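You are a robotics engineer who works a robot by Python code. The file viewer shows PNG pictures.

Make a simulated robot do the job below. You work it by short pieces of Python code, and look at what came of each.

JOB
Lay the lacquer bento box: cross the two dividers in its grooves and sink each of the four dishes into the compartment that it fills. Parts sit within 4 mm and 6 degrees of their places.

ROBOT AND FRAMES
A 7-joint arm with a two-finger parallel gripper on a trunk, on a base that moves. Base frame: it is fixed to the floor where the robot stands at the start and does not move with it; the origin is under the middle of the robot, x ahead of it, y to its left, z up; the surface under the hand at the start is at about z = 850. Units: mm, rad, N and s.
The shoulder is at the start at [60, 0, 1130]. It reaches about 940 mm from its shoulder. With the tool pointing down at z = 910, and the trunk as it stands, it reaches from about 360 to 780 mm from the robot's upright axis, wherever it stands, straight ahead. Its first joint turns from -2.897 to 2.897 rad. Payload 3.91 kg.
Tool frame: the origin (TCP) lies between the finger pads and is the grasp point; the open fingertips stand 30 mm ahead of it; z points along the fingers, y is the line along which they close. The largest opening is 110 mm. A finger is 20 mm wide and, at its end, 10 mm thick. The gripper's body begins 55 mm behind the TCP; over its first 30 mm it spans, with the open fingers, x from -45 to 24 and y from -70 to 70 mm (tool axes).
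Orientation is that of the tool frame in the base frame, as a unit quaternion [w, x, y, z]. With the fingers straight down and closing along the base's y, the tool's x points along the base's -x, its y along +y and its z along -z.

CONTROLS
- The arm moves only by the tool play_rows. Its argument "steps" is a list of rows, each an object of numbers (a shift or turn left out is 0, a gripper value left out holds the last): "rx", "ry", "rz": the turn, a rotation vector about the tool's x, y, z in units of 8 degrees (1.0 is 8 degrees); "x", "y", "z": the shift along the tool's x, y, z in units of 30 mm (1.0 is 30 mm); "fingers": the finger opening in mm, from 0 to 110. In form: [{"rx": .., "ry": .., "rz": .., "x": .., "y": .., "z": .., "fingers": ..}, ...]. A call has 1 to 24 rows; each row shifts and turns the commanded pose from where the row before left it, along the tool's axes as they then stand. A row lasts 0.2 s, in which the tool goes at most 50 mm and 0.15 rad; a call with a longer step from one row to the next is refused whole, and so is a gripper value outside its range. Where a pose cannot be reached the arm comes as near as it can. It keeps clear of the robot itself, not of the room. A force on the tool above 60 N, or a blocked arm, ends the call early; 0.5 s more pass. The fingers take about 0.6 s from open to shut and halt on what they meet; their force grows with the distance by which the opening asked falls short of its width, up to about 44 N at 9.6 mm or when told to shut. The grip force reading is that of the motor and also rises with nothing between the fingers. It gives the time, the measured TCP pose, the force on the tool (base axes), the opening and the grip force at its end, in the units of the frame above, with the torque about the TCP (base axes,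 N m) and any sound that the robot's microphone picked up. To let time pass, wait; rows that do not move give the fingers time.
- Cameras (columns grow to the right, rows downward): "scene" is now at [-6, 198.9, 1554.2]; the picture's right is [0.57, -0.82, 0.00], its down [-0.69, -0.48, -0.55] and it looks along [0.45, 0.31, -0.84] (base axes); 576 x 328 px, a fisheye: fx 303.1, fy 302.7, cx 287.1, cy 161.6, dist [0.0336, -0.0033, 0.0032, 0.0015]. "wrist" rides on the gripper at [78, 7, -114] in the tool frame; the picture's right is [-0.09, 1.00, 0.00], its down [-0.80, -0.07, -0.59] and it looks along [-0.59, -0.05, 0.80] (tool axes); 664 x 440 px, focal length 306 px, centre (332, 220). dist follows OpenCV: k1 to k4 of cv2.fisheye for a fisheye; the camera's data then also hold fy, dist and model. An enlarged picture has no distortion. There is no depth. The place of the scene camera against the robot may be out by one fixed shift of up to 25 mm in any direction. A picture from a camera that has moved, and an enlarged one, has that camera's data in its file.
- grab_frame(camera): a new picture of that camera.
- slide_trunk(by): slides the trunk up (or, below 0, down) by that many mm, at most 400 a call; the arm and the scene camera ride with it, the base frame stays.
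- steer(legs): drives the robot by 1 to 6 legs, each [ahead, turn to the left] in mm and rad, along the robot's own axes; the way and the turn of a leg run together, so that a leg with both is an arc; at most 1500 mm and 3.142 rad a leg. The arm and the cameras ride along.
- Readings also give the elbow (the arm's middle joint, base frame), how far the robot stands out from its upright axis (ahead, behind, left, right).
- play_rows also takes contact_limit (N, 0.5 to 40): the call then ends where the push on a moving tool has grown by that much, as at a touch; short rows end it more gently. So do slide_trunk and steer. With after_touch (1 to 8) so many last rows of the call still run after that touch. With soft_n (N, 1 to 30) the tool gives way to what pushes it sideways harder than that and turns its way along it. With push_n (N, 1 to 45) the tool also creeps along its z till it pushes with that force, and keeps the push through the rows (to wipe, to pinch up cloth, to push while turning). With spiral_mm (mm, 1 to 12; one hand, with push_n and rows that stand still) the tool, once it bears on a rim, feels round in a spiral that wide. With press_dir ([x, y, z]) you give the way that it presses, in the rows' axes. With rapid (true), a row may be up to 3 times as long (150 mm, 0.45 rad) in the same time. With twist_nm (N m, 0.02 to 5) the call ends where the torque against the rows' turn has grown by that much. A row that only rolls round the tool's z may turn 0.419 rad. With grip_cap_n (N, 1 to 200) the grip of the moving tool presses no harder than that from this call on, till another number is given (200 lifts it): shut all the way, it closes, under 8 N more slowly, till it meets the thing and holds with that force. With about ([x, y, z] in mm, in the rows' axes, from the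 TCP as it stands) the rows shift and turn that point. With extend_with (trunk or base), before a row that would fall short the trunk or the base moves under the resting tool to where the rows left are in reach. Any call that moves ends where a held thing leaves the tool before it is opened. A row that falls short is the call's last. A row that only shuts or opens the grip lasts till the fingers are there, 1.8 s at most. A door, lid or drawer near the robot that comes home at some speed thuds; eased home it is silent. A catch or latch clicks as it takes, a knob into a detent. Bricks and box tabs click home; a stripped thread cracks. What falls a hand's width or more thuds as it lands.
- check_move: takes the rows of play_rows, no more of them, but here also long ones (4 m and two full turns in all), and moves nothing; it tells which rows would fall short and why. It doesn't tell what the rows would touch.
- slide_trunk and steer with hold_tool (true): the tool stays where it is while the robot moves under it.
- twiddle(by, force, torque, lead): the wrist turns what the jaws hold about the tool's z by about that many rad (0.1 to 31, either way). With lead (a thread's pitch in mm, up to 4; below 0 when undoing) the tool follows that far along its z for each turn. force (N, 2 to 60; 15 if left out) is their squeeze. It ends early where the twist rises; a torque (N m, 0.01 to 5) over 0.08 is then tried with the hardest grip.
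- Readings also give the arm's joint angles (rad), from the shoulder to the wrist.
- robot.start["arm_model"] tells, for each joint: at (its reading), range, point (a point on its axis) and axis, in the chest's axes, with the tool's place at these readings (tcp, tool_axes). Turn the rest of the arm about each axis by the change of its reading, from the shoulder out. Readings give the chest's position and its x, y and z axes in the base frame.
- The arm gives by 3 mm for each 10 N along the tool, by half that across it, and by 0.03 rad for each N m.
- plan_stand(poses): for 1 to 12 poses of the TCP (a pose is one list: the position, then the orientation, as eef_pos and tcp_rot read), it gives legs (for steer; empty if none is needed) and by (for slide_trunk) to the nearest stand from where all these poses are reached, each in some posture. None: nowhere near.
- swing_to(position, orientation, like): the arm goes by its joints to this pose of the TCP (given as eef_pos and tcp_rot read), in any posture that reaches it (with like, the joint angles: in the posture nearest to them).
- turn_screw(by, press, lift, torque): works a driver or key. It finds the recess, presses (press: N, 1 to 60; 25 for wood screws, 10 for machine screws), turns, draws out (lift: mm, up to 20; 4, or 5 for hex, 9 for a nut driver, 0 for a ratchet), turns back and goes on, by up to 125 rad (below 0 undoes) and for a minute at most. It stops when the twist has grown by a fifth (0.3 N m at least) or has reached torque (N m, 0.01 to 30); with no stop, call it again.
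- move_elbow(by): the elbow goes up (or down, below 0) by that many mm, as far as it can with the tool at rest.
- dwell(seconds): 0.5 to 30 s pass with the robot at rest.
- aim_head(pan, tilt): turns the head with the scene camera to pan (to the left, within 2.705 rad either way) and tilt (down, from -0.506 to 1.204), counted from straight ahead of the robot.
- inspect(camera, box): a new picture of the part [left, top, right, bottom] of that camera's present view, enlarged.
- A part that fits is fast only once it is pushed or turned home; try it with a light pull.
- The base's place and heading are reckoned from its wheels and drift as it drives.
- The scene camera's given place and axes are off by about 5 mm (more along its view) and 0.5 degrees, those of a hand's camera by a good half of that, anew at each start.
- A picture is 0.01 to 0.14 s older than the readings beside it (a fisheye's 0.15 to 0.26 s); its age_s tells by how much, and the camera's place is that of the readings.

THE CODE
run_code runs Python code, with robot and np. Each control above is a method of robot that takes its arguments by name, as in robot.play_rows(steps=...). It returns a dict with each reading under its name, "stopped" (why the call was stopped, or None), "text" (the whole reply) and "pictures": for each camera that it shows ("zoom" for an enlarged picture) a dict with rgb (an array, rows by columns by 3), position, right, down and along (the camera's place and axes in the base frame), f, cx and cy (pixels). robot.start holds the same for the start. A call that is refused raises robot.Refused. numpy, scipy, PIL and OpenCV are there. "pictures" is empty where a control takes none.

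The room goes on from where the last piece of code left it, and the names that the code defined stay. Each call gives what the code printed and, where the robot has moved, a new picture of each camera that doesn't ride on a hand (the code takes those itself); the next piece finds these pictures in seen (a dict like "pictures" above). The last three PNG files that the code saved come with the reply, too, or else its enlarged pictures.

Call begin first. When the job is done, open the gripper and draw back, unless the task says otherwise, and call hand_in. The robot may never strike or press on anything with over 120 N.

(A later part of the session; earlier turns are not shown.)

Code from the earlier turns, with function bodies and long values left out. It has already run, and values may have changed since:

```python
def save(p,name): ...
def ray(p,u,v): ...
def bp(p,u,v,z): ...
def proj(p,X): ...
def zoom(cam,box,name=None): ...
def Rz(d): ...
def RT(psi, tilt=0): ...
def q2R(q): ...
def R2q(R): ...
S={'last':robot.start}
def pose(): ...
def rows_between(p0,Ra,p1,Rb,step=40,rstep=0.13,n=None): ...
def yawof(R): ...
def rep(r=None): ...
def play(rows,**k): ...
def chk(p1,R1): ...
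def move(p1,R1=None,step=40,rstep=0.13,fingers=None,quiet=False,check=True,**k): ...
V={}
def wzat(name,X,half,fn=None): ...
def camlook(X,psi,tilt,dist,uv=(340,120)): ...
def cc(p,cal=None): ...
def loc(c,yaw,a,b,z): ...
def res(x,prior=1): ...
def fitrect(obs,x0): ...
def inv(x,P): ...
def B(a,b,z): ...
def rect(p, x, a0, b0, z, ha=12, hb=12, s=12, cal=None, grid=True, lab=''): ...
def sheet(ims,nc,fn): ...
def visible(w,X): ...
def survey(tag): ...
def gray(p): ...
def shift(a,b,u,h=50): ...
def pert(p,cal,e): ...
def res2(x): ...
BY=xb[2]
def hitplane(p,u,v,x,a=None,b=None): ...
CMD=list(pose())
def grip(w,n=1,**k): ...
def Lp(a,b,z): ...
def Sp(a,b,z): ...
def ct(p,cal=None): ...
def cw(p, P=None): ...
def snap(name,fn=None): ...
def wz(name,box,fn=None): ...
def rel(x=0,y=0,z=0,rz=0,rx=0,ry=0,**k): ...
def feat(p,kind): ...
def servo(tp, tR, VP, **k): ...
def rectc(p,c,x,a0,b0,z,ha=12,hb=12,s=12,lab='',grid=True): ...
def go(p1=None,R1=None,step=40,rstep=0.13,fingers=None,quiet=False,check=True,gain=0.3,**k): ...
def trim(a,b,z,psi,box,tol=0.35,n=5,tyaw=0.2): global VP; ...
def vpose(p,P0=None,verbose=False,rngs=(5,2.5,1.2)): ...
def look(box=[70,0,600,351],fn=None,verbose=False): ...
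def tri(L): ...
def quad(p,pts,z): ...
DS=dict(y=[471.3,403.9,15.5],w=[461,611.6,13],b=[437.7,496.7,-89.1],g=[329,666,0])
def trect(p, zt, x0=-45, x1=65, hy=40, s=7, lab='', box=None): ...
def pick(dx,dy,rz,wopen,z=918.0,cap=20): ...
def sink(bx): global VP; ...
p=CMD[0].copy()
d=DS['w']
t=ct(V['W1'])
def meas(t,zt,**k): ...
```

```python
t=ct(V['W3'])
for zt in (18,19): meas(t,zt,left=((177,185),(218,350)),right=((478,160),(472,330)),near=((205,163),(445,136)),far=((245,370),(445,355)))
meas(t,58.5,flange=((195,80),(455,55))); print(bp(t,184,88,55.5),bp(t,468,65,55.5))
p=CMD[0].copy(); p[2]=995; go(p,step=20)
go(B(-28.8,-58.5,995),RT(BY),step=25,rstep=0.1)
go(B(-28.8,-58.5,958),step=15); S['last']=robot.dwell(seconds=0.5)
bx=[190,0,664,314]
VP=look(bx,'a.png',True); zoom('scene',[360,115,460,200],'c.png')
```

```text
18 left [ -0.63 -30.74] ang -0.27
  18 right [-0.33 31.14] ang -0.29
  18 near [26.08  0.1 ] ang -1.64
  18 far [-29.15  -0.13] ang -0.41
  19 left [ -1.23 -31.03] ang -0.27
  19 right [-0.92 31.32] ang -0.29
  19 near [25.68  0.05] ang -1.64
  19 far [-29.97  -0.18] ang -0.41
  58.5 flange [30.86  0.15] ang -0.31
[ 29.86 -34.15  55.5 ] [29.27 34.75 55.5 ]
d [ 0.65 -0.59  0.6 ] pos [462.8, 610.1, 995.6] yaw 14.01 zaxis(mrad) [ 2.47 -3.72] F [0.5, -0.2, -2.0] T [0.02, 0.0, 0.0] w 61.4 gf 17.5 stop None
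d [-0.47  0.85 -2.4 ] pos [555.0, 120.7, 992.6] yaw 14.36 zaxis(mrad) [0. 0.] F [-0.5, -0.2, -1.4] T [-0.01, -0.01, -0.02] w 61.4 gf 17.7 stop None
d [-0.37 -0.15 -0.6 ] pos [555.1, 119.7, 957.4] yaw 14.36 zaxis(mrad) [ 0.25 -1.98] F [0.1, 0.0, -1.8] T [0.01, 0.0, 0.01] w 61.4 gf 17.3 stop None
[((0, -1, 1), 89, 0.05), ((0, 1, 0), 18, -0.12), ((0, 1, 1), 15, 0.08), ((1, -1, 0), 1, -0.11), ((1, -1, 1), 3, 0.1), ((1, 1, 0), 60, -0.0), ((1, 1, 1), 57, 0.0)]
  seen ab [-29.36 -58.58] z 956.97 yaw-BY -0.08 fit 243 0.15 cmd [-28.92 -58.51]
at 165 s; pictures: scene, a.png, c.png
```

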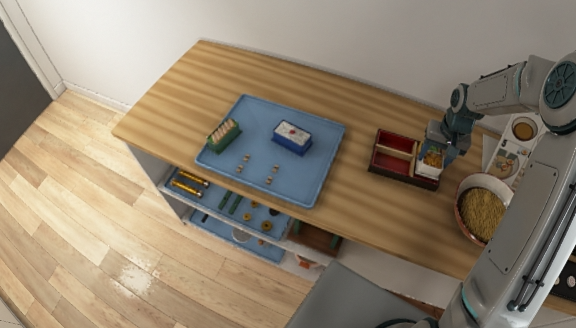

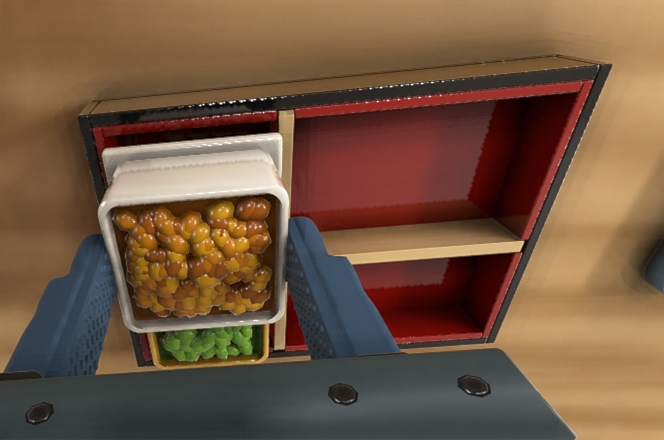

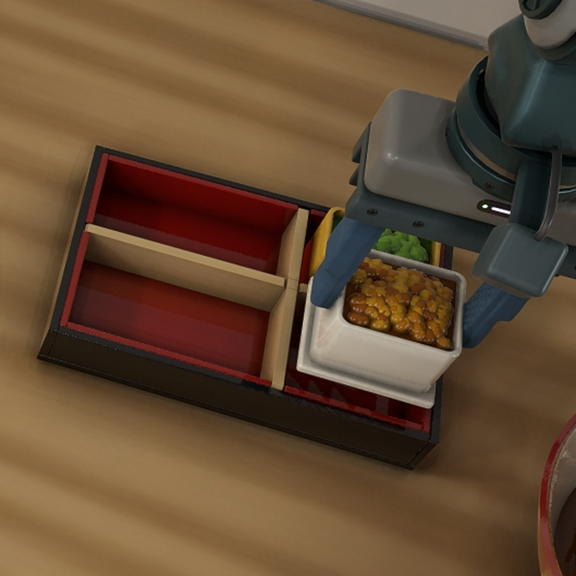

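```python
trim(-30.1,-58.75,946.5,-0.25,bx,tol=0.45,tyaw=0.35,n=4)
p=wz('W4',[235,55,415,175],'a.png'); zoom('scene',[395,140,450,195],'c.png')
```

```text
seen ab [-31.72 -61.82] z 950.62 yaw-BY -0.10 fit 226 0.14 cmd [-29.66 -58.68]
  seen ab [-28.76 -56.72] z 942.81 yaw-BY -0.12 fit 213 0.12 cmd [-28.04 -55.61]
  seen ab [-30.23 -57.32] z 948.44 yaw-BY -0.78 fit 228 0.16 cmd [-29.38 -57.64]
  seen ab [-29.8  -58.96] z 945.17 yaw-BY -0.17 fit 208 0.14 cmd [-29.25 -59.07]
at 170 s; pictures: scene, a.png, c.png
```

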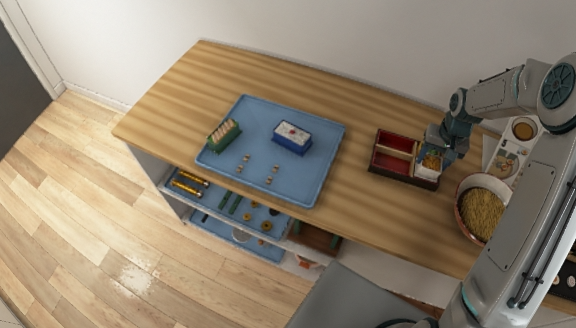

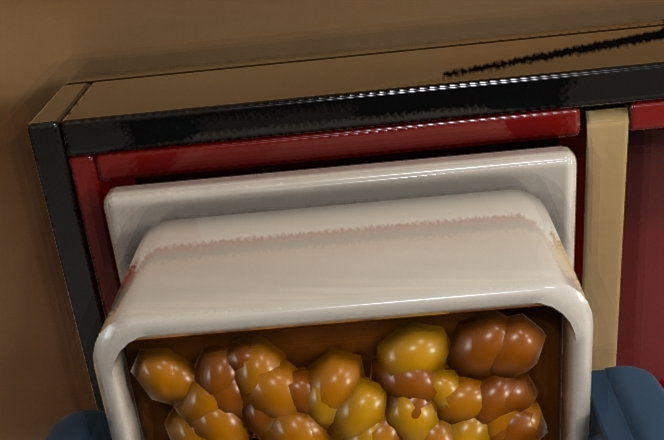

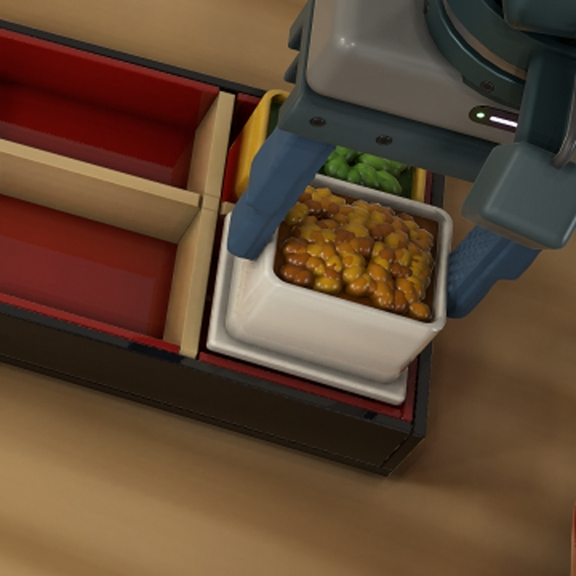

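```python
def sink():
    for dz,st in ((-8,2),(-13,3),(-12,1)):
        r=go(CMD[0]+[0,0,dz],step=st,contact_limit=4,gain=0)
        if r['stopped']: return
sink()
wz('W5',[180,45,480,244],'a.png'); zoom('scene',[360,115,460,200],'c.png')
```

```text
d [ 0.13  0.42 -1.08] pos [555.3, 119.6, 935.9] yaw 14.48 zaxis(mrad) [-4.72  5.45] F [-0.2, -0.2, -1.2] T [-0.01, 0.01, 0.0] w 61.4 gf 17.6 stop None
d [ 0.43 -0.08 -0.18] pos [555.6, 119.1, 923.8] yaw 14.48 zaxis(mrad) [-4.72  5.45] F [-0.3, -0.3, -1.0] T [-0.04, 0.01, 0.0] w 61.4 gf 18.1 stop None
d [-1.37 -0.58  7.52] pos [553.8, 118.6, 919.5] yaw 14.48 zaxis(mrad) [-4.72  5.45] F [-0.3, -0.2, -2.2] T [-0.04, 0.03, -0.02] w 61.4 gf 17.0 stop stopped in row 7: the force on the tool changed by as much as was asked; the commanded pose now lies on the row's line, as far along as the tool got
at 174 s; pictures: scene, a.png, c.png
```

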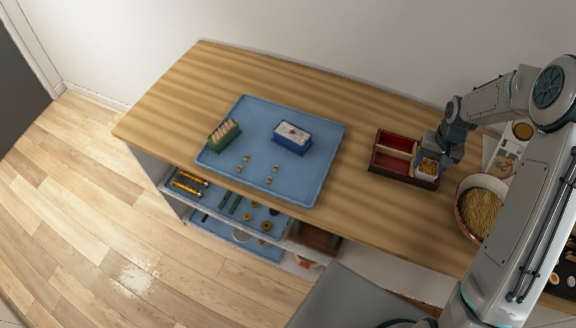

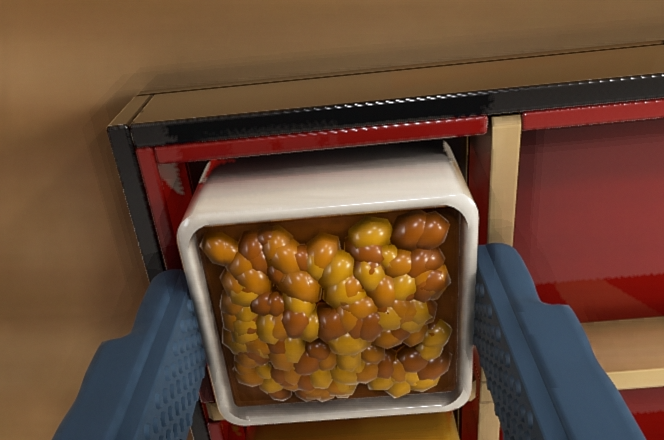

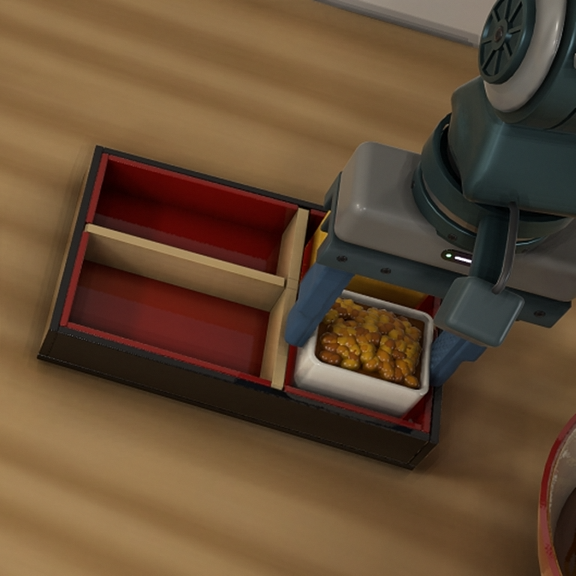

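```python
def settle():
    for i in range(4):
        r=robot.dwell(seconds=0.6); S['last']=r; f=r.get('mean force',r['force']); print('mean F',f,'z',r['eef_pos'][2])
        if f[2]>-0.3: return True
        go(CMD[0]+[0,0,-0.7],gain=0,quiet=True)
    return False
if settle():
    grip(72)
    go(CMD[0]+[0,0,30],step=10); p=CMD[0].copy(); p[2]=995; go(p)
    zoom('scene',[360,115,460,200],'c.png')
    d=DS['b']
    go([d[0],d[1],995],RT(d[2]),fingers=74)
    go([d[0],d[1],950],RT(d[2])); S['last']=robot.dwell(seconds=0.5); print(S['last']['joint angles'])
    wz('U1',[170,20,490,232],'a.png'); snap('U1f','b.png')
```

```text
mean F [-0.13, 0.14, -1.84] z 919.6
mean F [-0.56, 0.66, -0.37] z 919.0
mean F [-0.67, 0.08, 2.38] z 918.8
pos [556.8, 119.5, 918.9] yaw 14.36 zaxis(mrad) [-2.23  1.73] F [-0.3, 0.0, -0.6] T [-0.02, -0.02, 0.01] w 72.3 gf 0.0 stop None
d [-0.07 -0.28  0.2 ] pos [555.1, 118.9, 948.3] yaw 14.36 zaxis(mrad) [-2.23  1.73] F [0.1, 0.7, 0.1] T [0.01, 0.01, 0.02] w 72.3 gf 0.0 stop None
d [ 1.45 -0.29 -0.6 ] pos [556.6, 118.8, 994.4] yaw 14.36 zaxis(mrad) [-2.23  1.73] F [0.3, 0.1, -0.4] T [0.02, 0.02, 0.0] w 72.3 gf 0.0 stop None
d [-3.4 -1.   1.1] pos [434.3, 495.7, 996.1] yaw -88.87 zaxis(mrad) [0. 0.] F [-0.6, -0.5, 1.0] T [0.0, -0.02, 0.02] w 73.7 gf 0.1 stop None
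d [-2.1  0.2 -0.2] pos [435.6, 496.9, 949.8] yaw -88.87 zaxis(mrad) [ 1.43 -1.4 ] F [0.3, 0.1, 0.0] T [-0.01, 0.01, 0.0] w 73.7 gf 0.2 stop None
[-1.051, 0.918, -0.216, 1.325, 0.215, 0.918, 2.337]
at 184 s; pictures: scene, c.png, a.png, b.png
```

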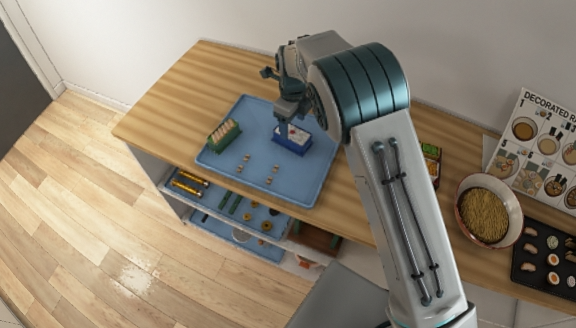

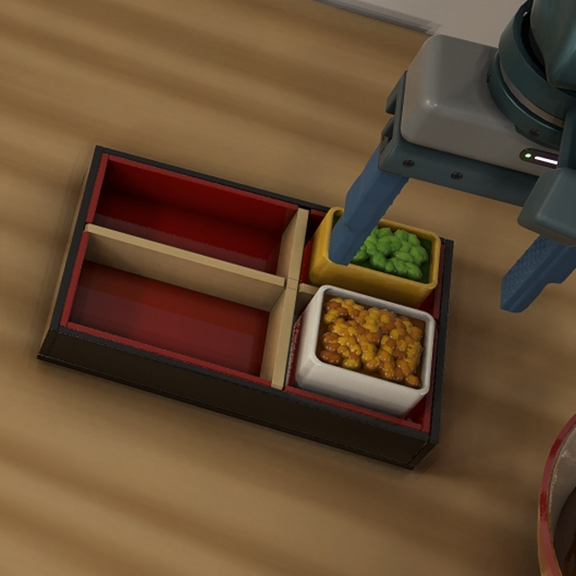

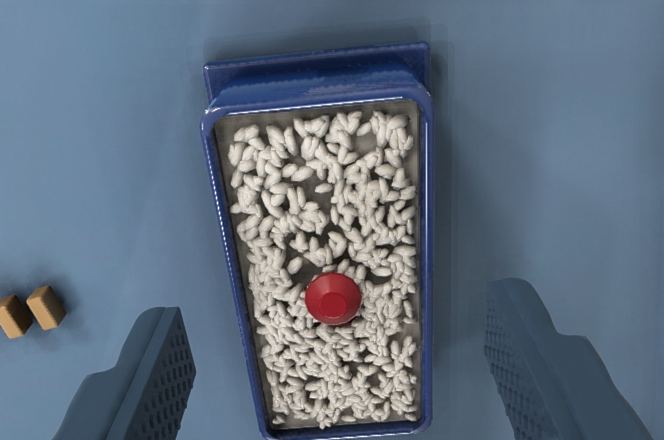

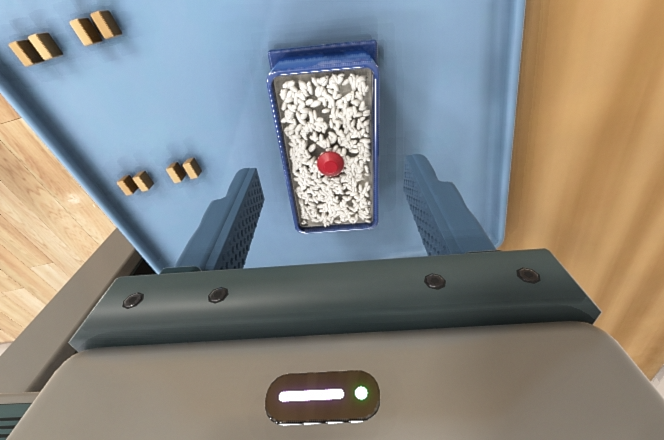

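```python
t=ct(V['U1'])
for zt in (48,50): meas(t,zt,left=((202,130),(259,425)),right=((434,115),(431,415)),near=((225,104),(410,85)),far=((280,440),(410,433)))
meas(t,89,flange=((212,62),(422,42))); print(bp(t,204,70,86),bp(t,430,50,86),'plum',bp(t,334,299,44))
sheet([trect(V['U1'],49,x0=-60,x1=70,s=6,box=(0,0,101,55.4))],1,'a.png')
```

```text
48 left [  0.63 -27.6 ] ang 0.31
  48 right [-0.55 26.98] ang 0.28
  48 near [49.88  0.41] ang -0.34
  48 far [-50.53  -0.99] ang 1.18
  50 left [ -0.32 -28.03] ang 0.31
  50 right [-1.52 27.24] ang 0.28
  50 near [49.54  0.34] ang -0.34
  50 far [-52.13  -1.08] ang 1.18
  89 flange [53.5  -0.21] ang 0.20
[ 52.21 -31.55  86.  ] [51.66 30.9  86.  ] plum [ 0.32 -0.01 44.  ]
at 184 s; pictures: a.png
```

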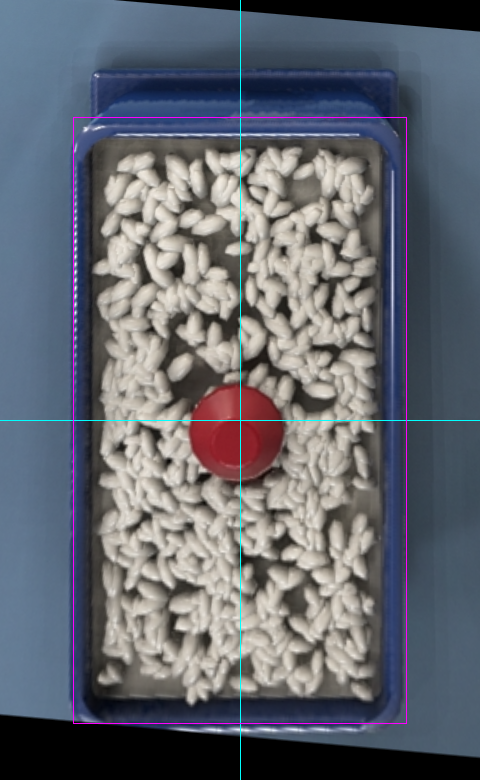

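```python
if pick(-1.0,-0.5,0.28,68,z=918.0,cap=28):
    wz('U2',[160,40,500,265],'a.png')
    go(CMD[0]+[0,0,15],step=5); S['last']=robot.dwell(seconds=1); rep()
    wz('U3',[160,40,500,265],'b.png'); zoom('scene',[255,100,335,170],'c.png')
```

```text
d [-1.09 -0.95 -0.6 ] pos [435.5, 494.8, 939.4] yaw -89.35 zaxis(mrad) [2.83 0.02] F [-0.3, 0.0, -0.1] T [0.01, 0.02, -0.06] w 68.8 gf 0.4 stop None
d [-0.56  1.43  1.6 ] pos [435.7, 496.9, 919.6] yaw -89.35 zaxis(mrad) [2.83 0.02] F [-0.8, -0.3, -1.0] T [0.01, 0.02, -0.01] w 68.7 gf 0.2 stop None
pos [435.2, 497.0, 919.7] yaw -89.35 zaxis(mrad) [2.83 0.02] F [0.7, 0.5, 0.2] T [-0.15, -0.09, 0.02] w 55.2 gf 25.8 stop None
pos [435.2, 497.2, 919.6] yaw -89.35 zaxis(mrad) [ 4.25 -1.39] F [0.4, -1.0, 0.3] T [0.0, -0.03, -0.04] w 55.2 gf 26.5 stop None
d [ 0.51 -0.6   1.22] pos [436.6, 495.3, 934.7] yaw -89.35 zaxis(mrad) [2.83 0.02] F [0.2, 0.1, -3.0] T [0.02, -0.02, 0.02] w 55.2 gf 26.3 stop None
pos [436.6, 495.4, 934.5] yaw -89.35 zaxis(mrad) [2.83 0.02] F [-0.3, -0.3, -3.1] T [-0.01, -0.01, 0.01] w 55.2 gf 26.0 stop None
at 190 s; pictures: scene, a.png, b.png, c.png
```

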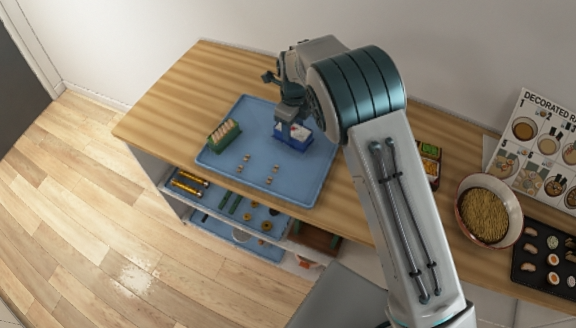

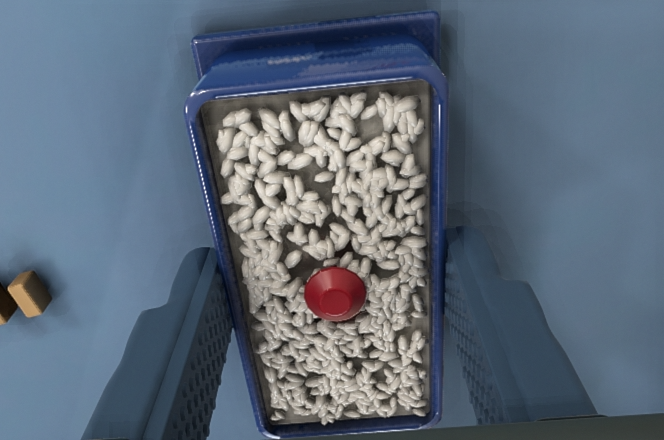

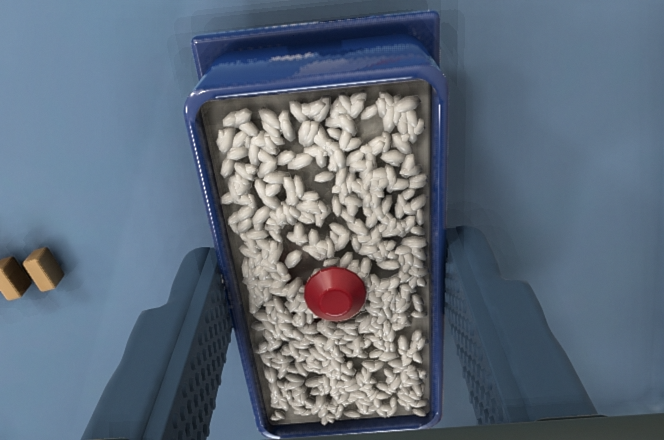

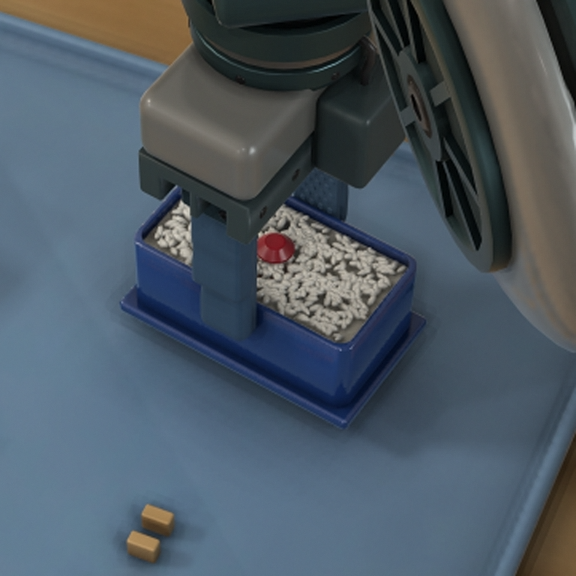

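```python
t=ct(V['U3'])
for zt in (18,19): meas(t,zt,left=((184,112),(257,420)),right=((448,92),(441,410)),near=((215,85),(415,65)),far=((280,439),(410,431)))
meas(t,59,flange=((200,36),(430,11))); print(bp(t,192,44,56),bp(t,439,20,56))
p=CMD[0].copy(); p[2]=995; go(p,step=20)
go(B(-28.8,38.8,995),RT(BY-90),step=25,rstep=0.1)
go(B(-28.8,38.8,958),step=15); S['last']=robot.dwell(seconds=0.5)
bx=[170,0,620,298]
VP=look(bx,'a.png',True); zoom('scene',[360,115,460,200],'c.png')
```

```text
18 left [  1.62 -27.17] ang -0.51
  18 right [ 0.76 27.57] ang -0.14
  18 near [50.53  0.36] ang -0.31
  18 far [-51.07  -1.3 ] ang 0.27
  19 left [  1.04 -27.43] ang -0.51
  19 right [ 0.17 27.73] ang -0.14
  19 near [50.33  0.31] ang -0.31
  19 far [-52.05  -1.36] ang 0.27
  59 flange [54.15 -0.37] ang -0.53
[ 52.68 -31.55  56.  ] [52.66 30.88 56.  ]
d [ 0.36 -0.42  0.  ] pos [436.6, 495.3, 995.0] yaw -89.35 zaxis(mrad) [2.83 0.02] F [0.0, -0.5, -2.7] T [-0.01, -0.02, 0.01] w 55.2 gf 26.6 stop None
d [ 0.96  0.84 -1.4 ] pos [532.1, 214.9, 993.6] yaw -75.87 zaxis(mrad) [-4.73  3.69] F [0.3, 0.5, -3.2] T [-0.02, -0.02, -0.03] w 55.2 gf 25.8 stop None
d [ 1.76  0.94 -2.  ] pos [532.9, 215.0, 956.0] yaw -75.21 zaxis(mrad) [-4.75  3.66] F [0.2, 0.9, -2.2] T [0.01, 0.01, 0.0] w 55.2 gf 26.8 stop None
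[((0, -1, 0), 40, 0.04), ((0, -1, 1), 8, 0.28), ((0, 1, 0), 26, 0.05), ((0, 1, 1), 58, -0.04), ((1, 1, 1), 57, 0.01)]
  seen ab [-27.03  37.8 ] z 957.28 yaw-BY -89.78 fit 189 0.16 cmd [-28.22  38.94]
at 196 s; pictures: scene, a.png, c.png
```

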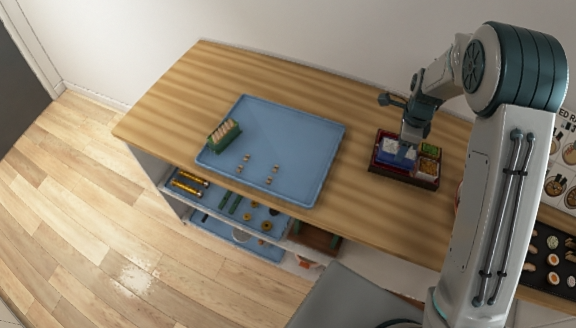

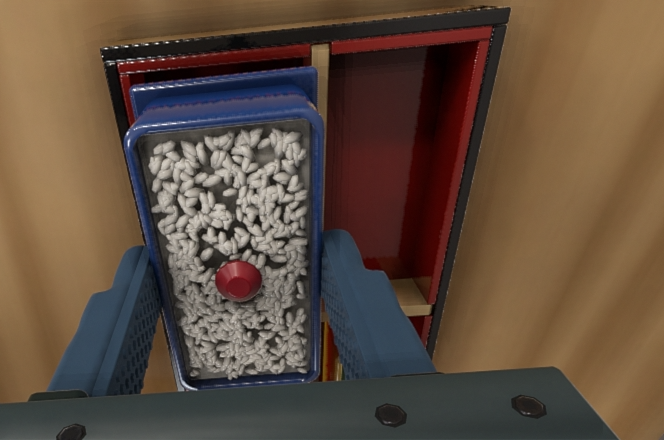

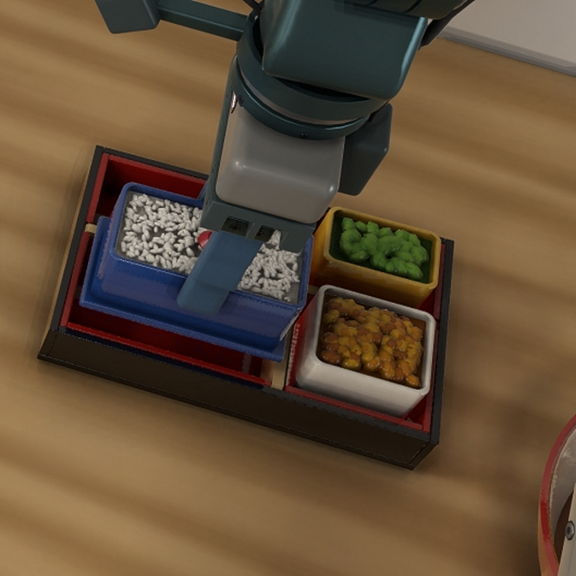

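```python
servo(B(-28.8,39.2,947.5),RT(BY-90.35),VP,step=5,gain=0,contact_limit=4); S['last']=robot.dwell(seconds=0.5); VP=look(bx,verbose=True)
p=wz('U4',[235,15,415,135],'a.png'); zoom('scene',[365,125,425,185],'c.png')
```

```text
d [ 1.4  -0.35 -0.32] pos [531.0, 214.9, 947.3] yaw -75.87 zaxis(mrad) [-4.73  3.69] F [0.4, -0.6, -2.6] T [-0.05, 0.0, 0.0] w 55.2 gf 26.2 stop None
[((0, -1, 0), 53, -0.04), ((0, -1, 1), 7, 0.16), ((0, 1, 0), 68, 0.05), ((0, 1, 1), 62, -0.05), ((1, 1, 1), 55, 0.01)]
  seen ab [-28.86  38.75] z 946.97 yaw-BY -90.30 fit 245 0.09 cmd [-29.99  40.34]
at 198 s; pictures: scene, a.png, c.png
```

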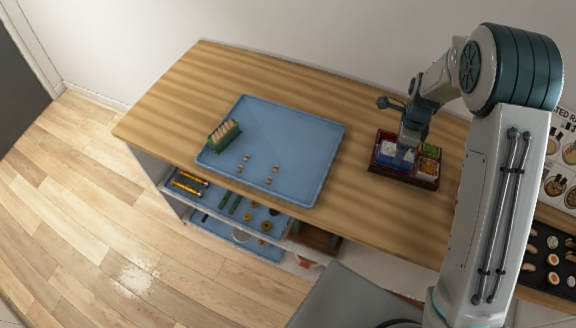

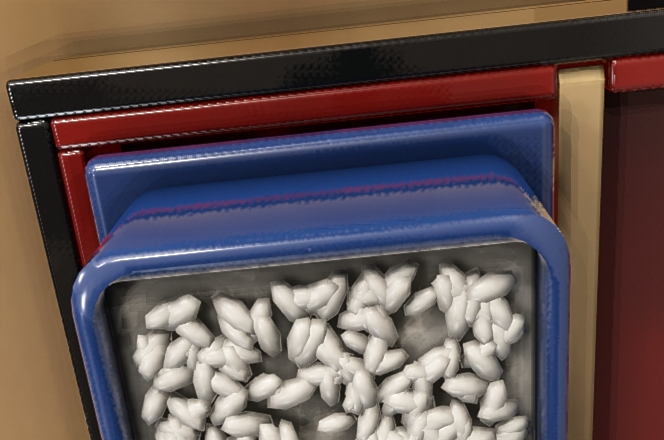

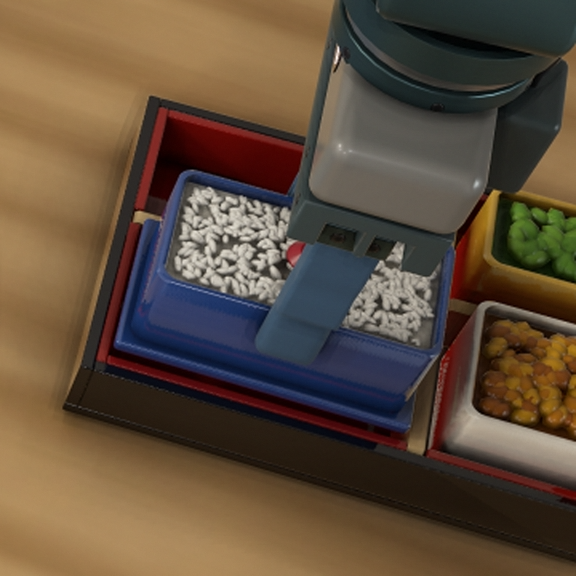

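```python
go(CMD[0]+Rz(BY)@[0,0.4,-1],gain=0)
sink()
wz('U5',[160,15,500,240],'a.png'); zoom('scene',[360,115,460,200],'c.png')
```

```text
d [ 1.2  -1.14 -1.62] pos [530.7, 214.5, 945.0] yaw -75.87 zaxis(mrad) [-4.73  3.69] F [0.5, -0.2, -2.8] T [-0.01, 0.0, 0.0] w 55.2 gf 26.5 stop None
d [ 0.4  -0.74 -0.12] pos [529.9, 214.9, 938.5] yaw -75.78 zaxis(mrad) [-1.93  4.04] F [1.9, -0.1, -2.2] T [0.03, -0.09, -0.02] w 55.2 gf 26.5 stop None
d [ 1.   -1.14 -1.22] pos [530.5, 214.5, 924.4] yaw -75.78 zaxis(mrad) [-1.93  4.04] F [1.1, 0.1, -2.4] T [0.0, -0.07, -0.03] w 55.2 gf 25.9 stop None
d [ 0.1  -0.54  9.18] pos [529.6, 215.1, 922.8] yaw -75.78 zaxis(mrad) [-3.16  2.46] F [0.9, -0.6, -3.4] T [-0.08, 0.02, 0.01] w 55.2 gf 26.1 stop stopped in row 4: the force on the tool changed by as much as was asked; the commanded pose now lies on the row's line, as far along as the tool got
at 202 s; pictures: scene, a.png, c.png
```

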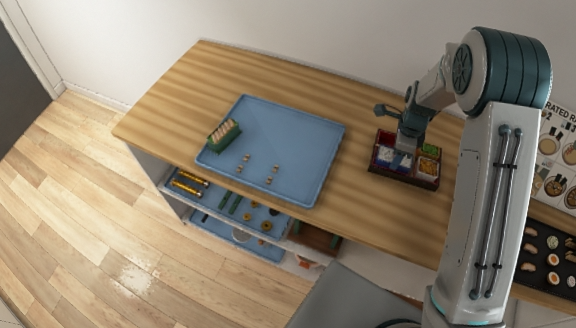

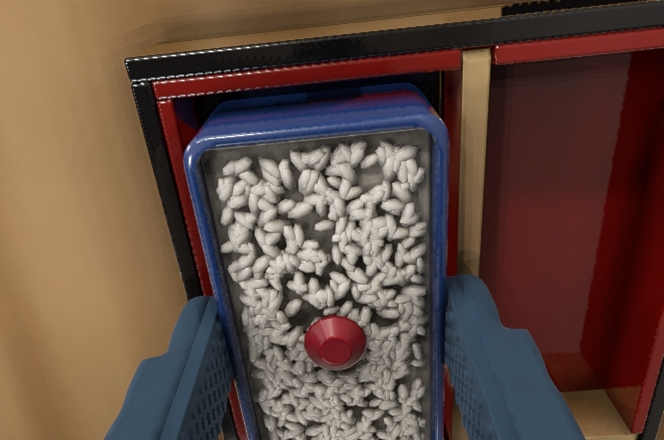

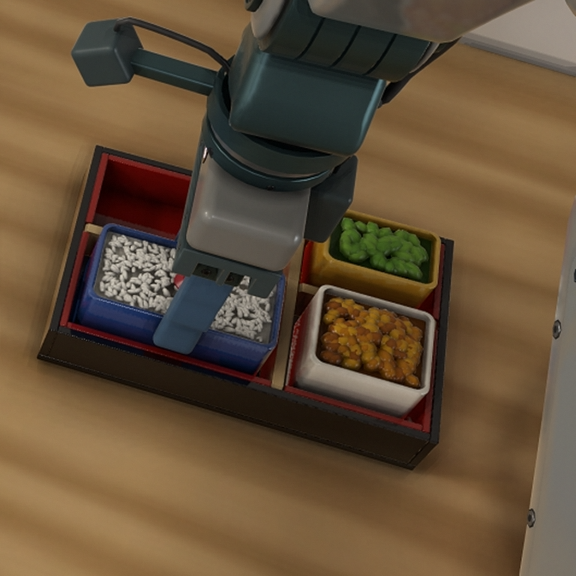

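```python
go(CMD[0]+Rz(BY)@[0.4,0,0],gain=0); VP=look(bx)
go(CMD[0]+[0,0,-8],step=1,contact_limit=5,gain=0); VP=look(bx)
settle(); VP=look(bx)
wz('U5',[160,15,500,240],'a.png')
```

```text
d [-0.29 -0.54  0.2 ] pos [529.6, 215.2, 923.0] yaw -75.78 zaxis(mrad) [-3.16  2.46] F [-0.4, -0.7, -3.0] T [-0.03, -0.01, 0.03] w 55.2 gf 26.4 stop None
  seen ab [-29.57  39.4 ] z 922.46 yaw-BY -90.34 fit 245 0.12 cmd [-29.59  40.74]
d [ 0.41 -1.04  4.2 ] pos [530.3, 214.7, 919.0] yaw -75.62 zaxis(mrad) [2.81 0.35] F [1.0, -0.5, -2.6] T [0.03, -0.03, 0.03] w 55.2 gf 26.2 stop stopped in row 7: the force on the tool changed by as much as was asked; the commanded pose now lies on the row's line, as far along as the tool got
  seen ab [-29.09  39.51] z 919.86 yaw-BY -90.27 fit 239 0.12 cmd [-29.59  40.74]
mean F [0.15, -0.17, -2.25] z 919.1
mean F [1.2, 0.32, -0.1] z 919.0
  seen ab [-29.6   39.37] z 919.83 yaw-BY -90.47 fit 241 0.13 cmd [-29.59  40.74]
at 206 s; pictures: scene, a.png
```

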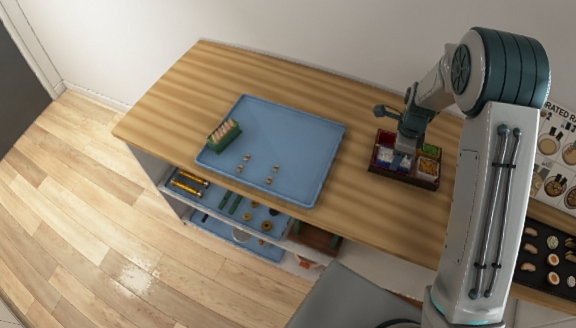

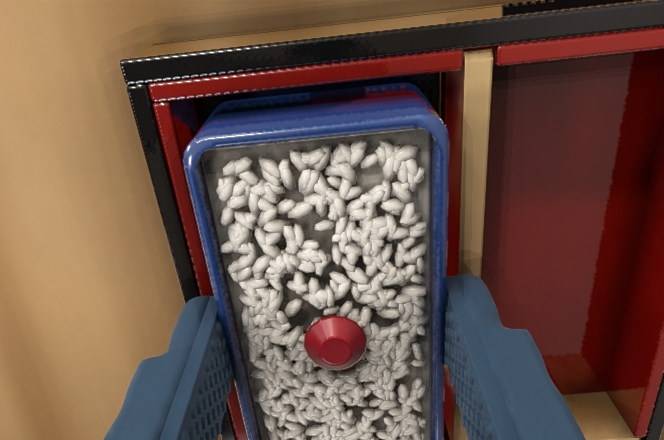

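```python
grip(66)
go(CMD[0]+[0,0,30],step=10); p=CMD[0].copy(); p[2]=995; go(p)
zoom('scene',[360,115,460,200],'c.png')
d=DS['g']
go([d[0],d[1],995],RT(d[2]),fingers=62)
go([d[0],d[1],955],RT(d[2])); S['last']=robot.dwell(seconds=0.5); print(S['last']['joint angles'])
wz('Q1',[160,15,500,240],'a.png'); snap('Q1f','b.png')
```

```text
pos [529.9, 214.5, 918.8] yaw -76.03 zaxis(mrad) [2.81 0.34] F [0.8, 0.6, 0.0] T [-0.02, 0.02, -0.03] w 66.2 gf 0.0 stop None
d [ 0.71 -1.54  1.  ] pos [530.6, 214.2, 949.3] yaw -76.03 zaxis(mrad) [2.81 0.34] F [1.4, -0.5, 0.2] T [-0.02, 0.02, -0.04] w 66.2 gf 0.0 stop None
d [ 0.3  -0.68  0.4 ] pos [530.4, 214.6, 995.4] yaw -75.94 zaxis(mrad) [2.81 0.35] F [-0.4, 0.5, -0.2] T [0.01, 0.0, -0.01] w 66.2 gf 0.0 stop None
d [-3.2  0.   1. ] pos [325.8, 666.0, 996.0] yaw 0.11 zaxis(mrad) [-2. -2.] F [0.2, -0.7, -0.3] T [0.0, 0.04, 0.0] w 62.5 gf 0.1 stop None
d [0.2 0.2 1.7] pos [329.2, 666.2, 956.7] yaw -0.00 zaxis(mrad) [-2.  0.] F [0.0, 0.4, -0.4] T [0.02, -0.01, 0.01] w 62.5 gf 0.1 stop None
[-1.154, 1.243, 0.117, 0.611, -0.113, 1.293, 1.222]
at 213 s; pictures: scene, c.png, a.png, b.png
```

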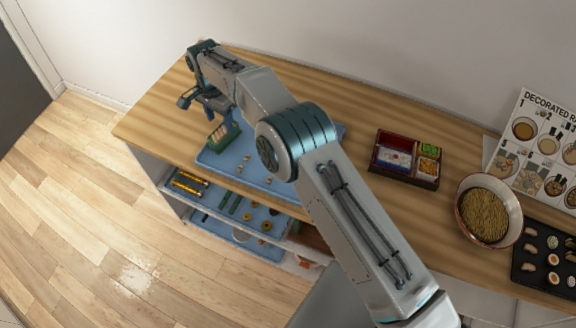

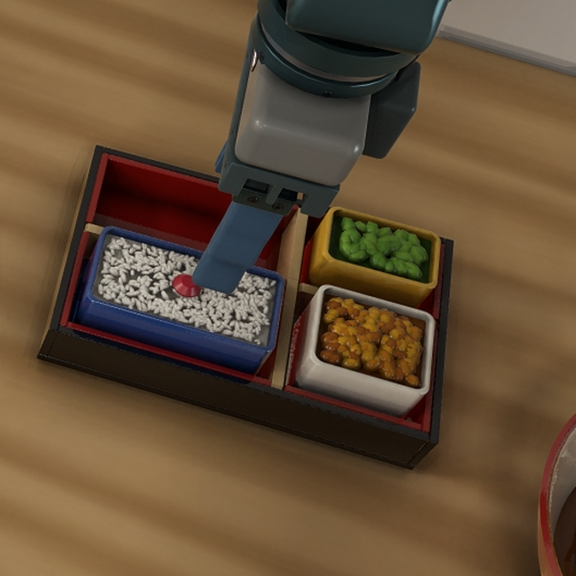

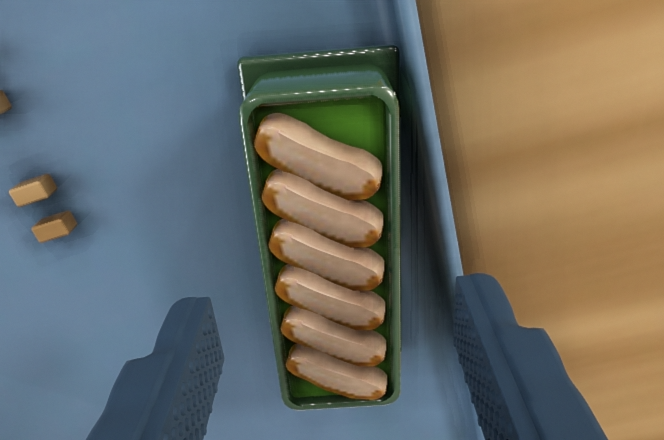

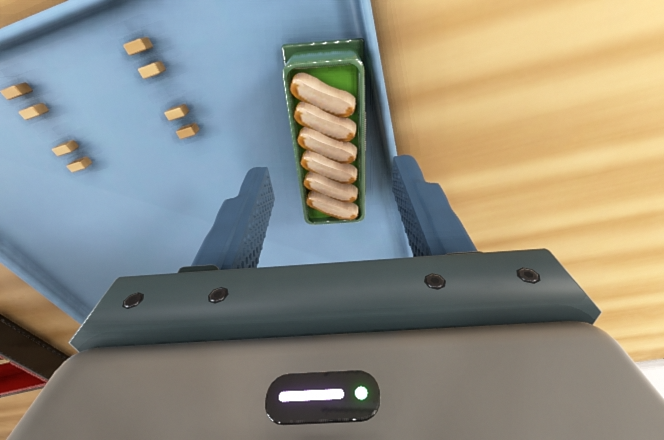

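```python
t=ct(V['Q1'])
for zt in (54,56): meas(t,zt,left=((240,120),(283,395)),right=((399,110),(400,390)),near=((260,95),(380,85)),far=((300,410),(385,405)))
meas(t,96,flange=((246,58),(390,46))); print(bp(t,238,66,93),bp(t,399,54,93))
sheet([trect(V['Q1'],55,x0=-60,x1=70,s=6,box=(0,0,100.5,41.6))],1,'a.png')
```

```text
54 left [  1.79 -20.8 ] ang 0.72
  54 right [ 0.47 19.73] ang 1.10
  54 near [50.82  0.9 ] ang 0.68
  54 far [-49.35  -1.39] ang 0.88
  56 left [  0.88 -21.13] ang 0.72
  56 right [-0.46 19.89] ang 1.10
  56 near [50.5   0.83] ang 0.68
  56 far [-50.87  -1.49] ang 0.88
  96 flange [54.48 -0.1 ] ang 0.81
[ 53.23 -24.39  93.  ] [52.19 24.21 93.  ]
at 213 s; pictures: a.png
```

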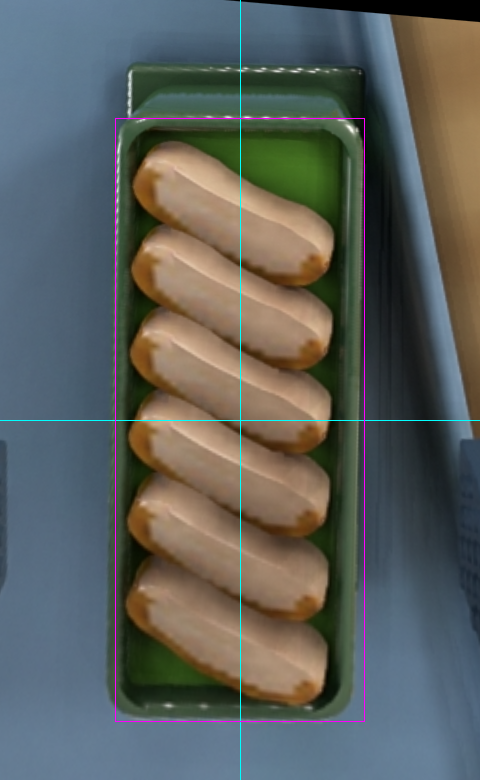

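```python
if pick(0.2,-0.7,0.87,54,z=918.0,cap=26):
    wz('Q2',[160,40,500,265],'a.png')
    go(CMD[0]+[0,0,15],step=5); S['last']=robot.dwell(seconds=1); rep()
    wz('Q3',[160,40,500,265],'b.png'); zoom('scene',[185,95,265,165],'c.png')
```

```text
d [0.14 0.14 0.7 ] pos [329.0, 665.5, 940.7] yaw -0.92 zaxis(mrad) [-2.    0.02] F [-0.5, -0.2, 0.3] T [0.0, -0.01, 0.02] w 54.4 gf 0.1 stop None
d [ 2.5 -0.7  1.1] pos [331.4, 664.7, 919.1] yaw -0.92 zaxis(mrad) [-2.    0.02] F [-0.2, 0.3, -0.4] T [0.0, 0.05, 0.0] w 54.4 gf 0.1 stop None
pos [331.0, 664.6, 919.4] yaw -0.92 zaxis(mrad) [-2.03 -3.98] F [0.1, -0.7, 1.3] T [0.01, -0.03, 0.01] w 41.2 gf 26.1 stop None
pos [331.0, 664.6, 919.4] yaw -0.92 zaxis(mrad) [-2.03 -3.98] F [-1.3, 0.3, 0.7] T [-0.03, -0.03, 0.01] w 41.2 gf 26.1 stop None
d [ 0.95  1.11 -0.93] pos [330.6, 666.3, 932.4] yaw -0.92 zaxis(mrad) [-2.02 -1.98] F [0.6, -0.6, -2.4] T [-0.01, 0.03, 0.01] w 41.2 gf 26.0 stop None
pos [331.2, 667.0, 933.6] yaw -0.92 zaxis(mrad) [-2.03 -3.98] F [-0.1, -0.1, -2.7] T [-0.01, -0.01, 0.0] w 41.2 gf 25.9 stop None
at 219 s; pictures: scene, a.png, b.png, c.png
```

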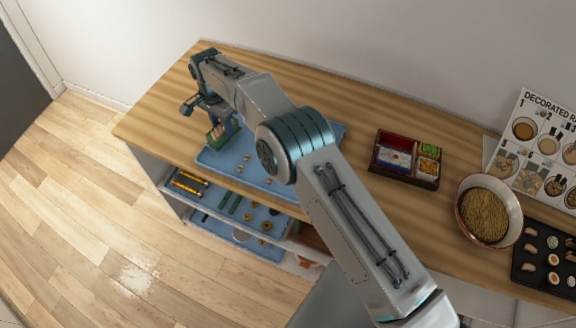

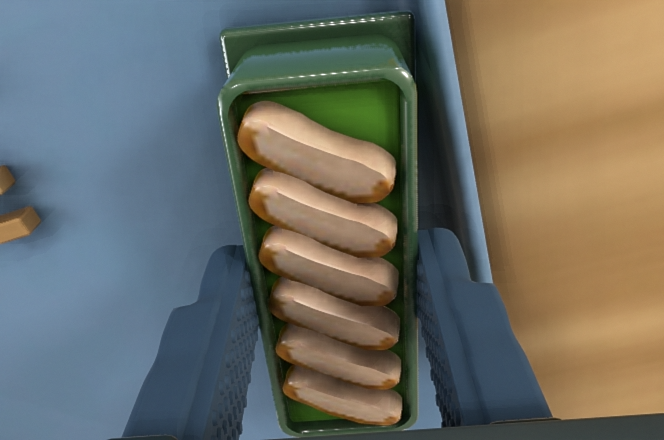

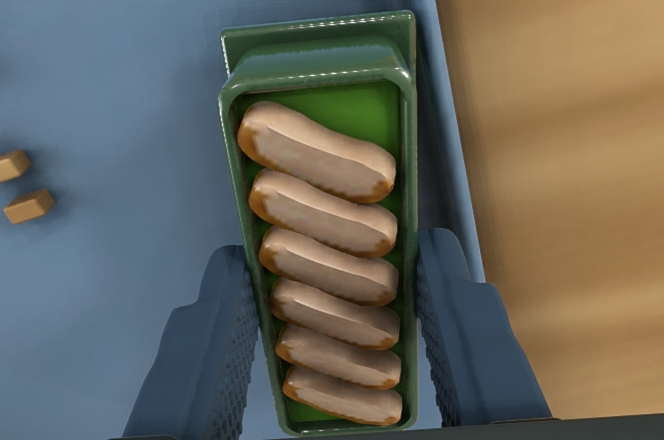

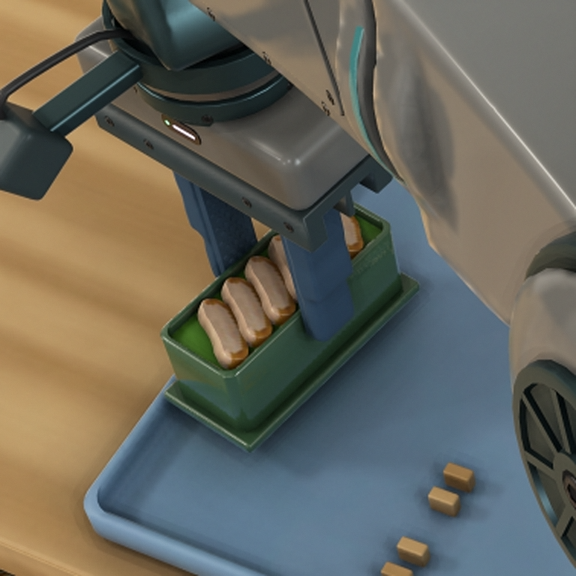

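```python
t=ct(V['Q3'])
for zt in (18,19): meas(t,zt,left=((219,110),(277,420)),right=((417,100),(417,412)),near=((245,83),(390,68)),far=((295,437),(395,431)))
meas(t,59,flange=((228,28),(405,10))); print(bp(t,220,38,56),bp(t,415,20,56))
p=CMD[0].copy(); p[2]=995; go(p,step=20)
go(B(35.7,38.8,995),RT(BY-90),step=25,rstep=0.1)
go(B(35.7,38.8,966),step=15); S['last']=robot.dwell(seconds=0.5)
bx=[60,0,510,298]
VP=look(bx,'a.png',True); zoom('scene',[360,115,460,200],'c.png')
```

```text
18 left [  1.23 -20.53] ang 0.43
  18 right [ 0.17 20.87] ang 0.29
  18 near [50.4   0.93] ang -0.50
  18 far [-50.65  -1.22] ang 0.39
  19 left [  0.65 -20.73] ang 0.43
  19 right [-0.42 20.98] ang 0.29
  19 near [50.19  0.89] ang -0.50
  19 far [-51.63  -1.28] ang 0.39
  59 flange [55.12  0.26] ang -0.16
[ 53.41 -24.2   56.  ] [53.18 24.93 56.  ]
d [-0.74 -0.12  1.6 ] pos [329.2, 665.4, 996.6] yaw -0.92 zaxis(mrad) [-2.02 -1.98] F [-0.2, -0.7, -2.6] T [0.03, 0.0, -0.01] w 41.2 gf 26.1 stop None
d [ 0.2  -1.58  1.1 ] pos [593.8, 228.6, 996.1] yaw -75.14 zaxis(mrad) [-1.58  1.22] F [-0.5, 0.2, -2.2] T [-0.01, 0.0, 0.02] w 41.2 gf 26.4 stop None
d [-0.6   0.72  0.1 ] pos [593.0, 230.9, 966.1] yaw -75.14 zaxis(mrad) [-1.58  1.22] F [0.5, 0.2, -2.3] T [0.07, 0.04, 0.01] w 41.2 gf 26.0 stop None
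[((0, -1, 0), 61, -0.01), ((0, -1, 1), 5, 0.24), ((0, 1, 1), 17, -0.0), ((1, 1, 1), 57, 0.0)]
  seen ab [35.08 38.99] z 965.05 yaw-BY -89.74 fit 140 0.10 cmd [35.58 39.05]
at 226 s; pictures: scene, a.png, c.png
```

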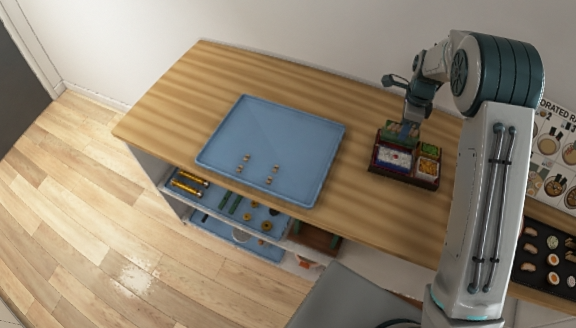

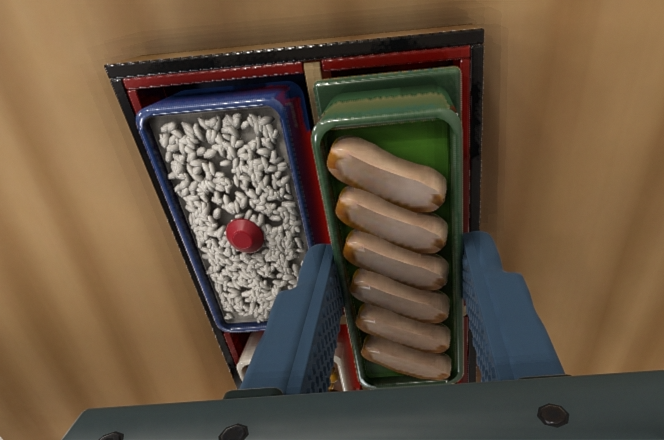

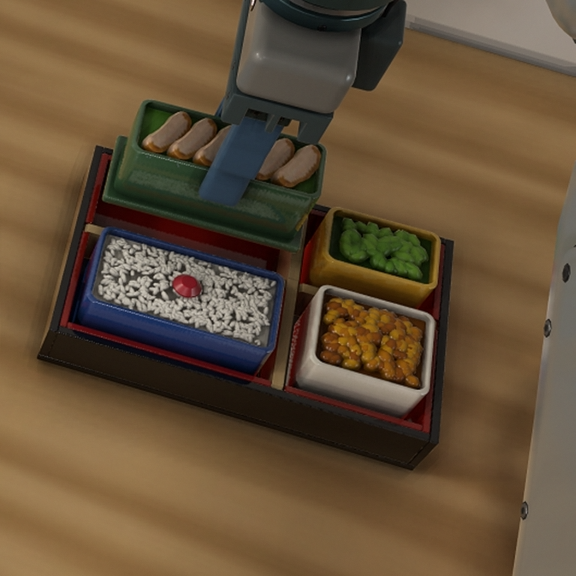

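```python
servo(B(35.6,38.6,947.5),RT(BY-89.72),VP,step=5,gain=0,contact_limit=4); S['last']=robot.dwell(seconds=0.5); VP=look(bx,verbose=True)
p=wz('Q4',[245,15,405,121],'a.png'); zoom('scene',[365,115,425,175],'c.png')
```

```text
d [ 0.68  0.55 -0.98] pos [594.7, 230.7, 947.5] yaw -75.14 zaxis(mrad) [-1.58  1.22] F [0.3, -0.5, -2.0] T [0.0, 0.0, -0.01] w 41.2 gf 25.8 stop None
[((0, -1, 0), 73, -0.04), ((0, -1, 1), 6, 0.24), ((0, 1, 0), 5, 0.23), ((0, 1, 1), 16, -0.07), ((1, 1, 1), 55, 0.03)]
  seen ab [35.34 38.58] z 946.50 yaw-BY -89.74 fit 155 0.14 cmd [36.1  38.66]
at 228 s; pictures: scene, a.png, c.png
```

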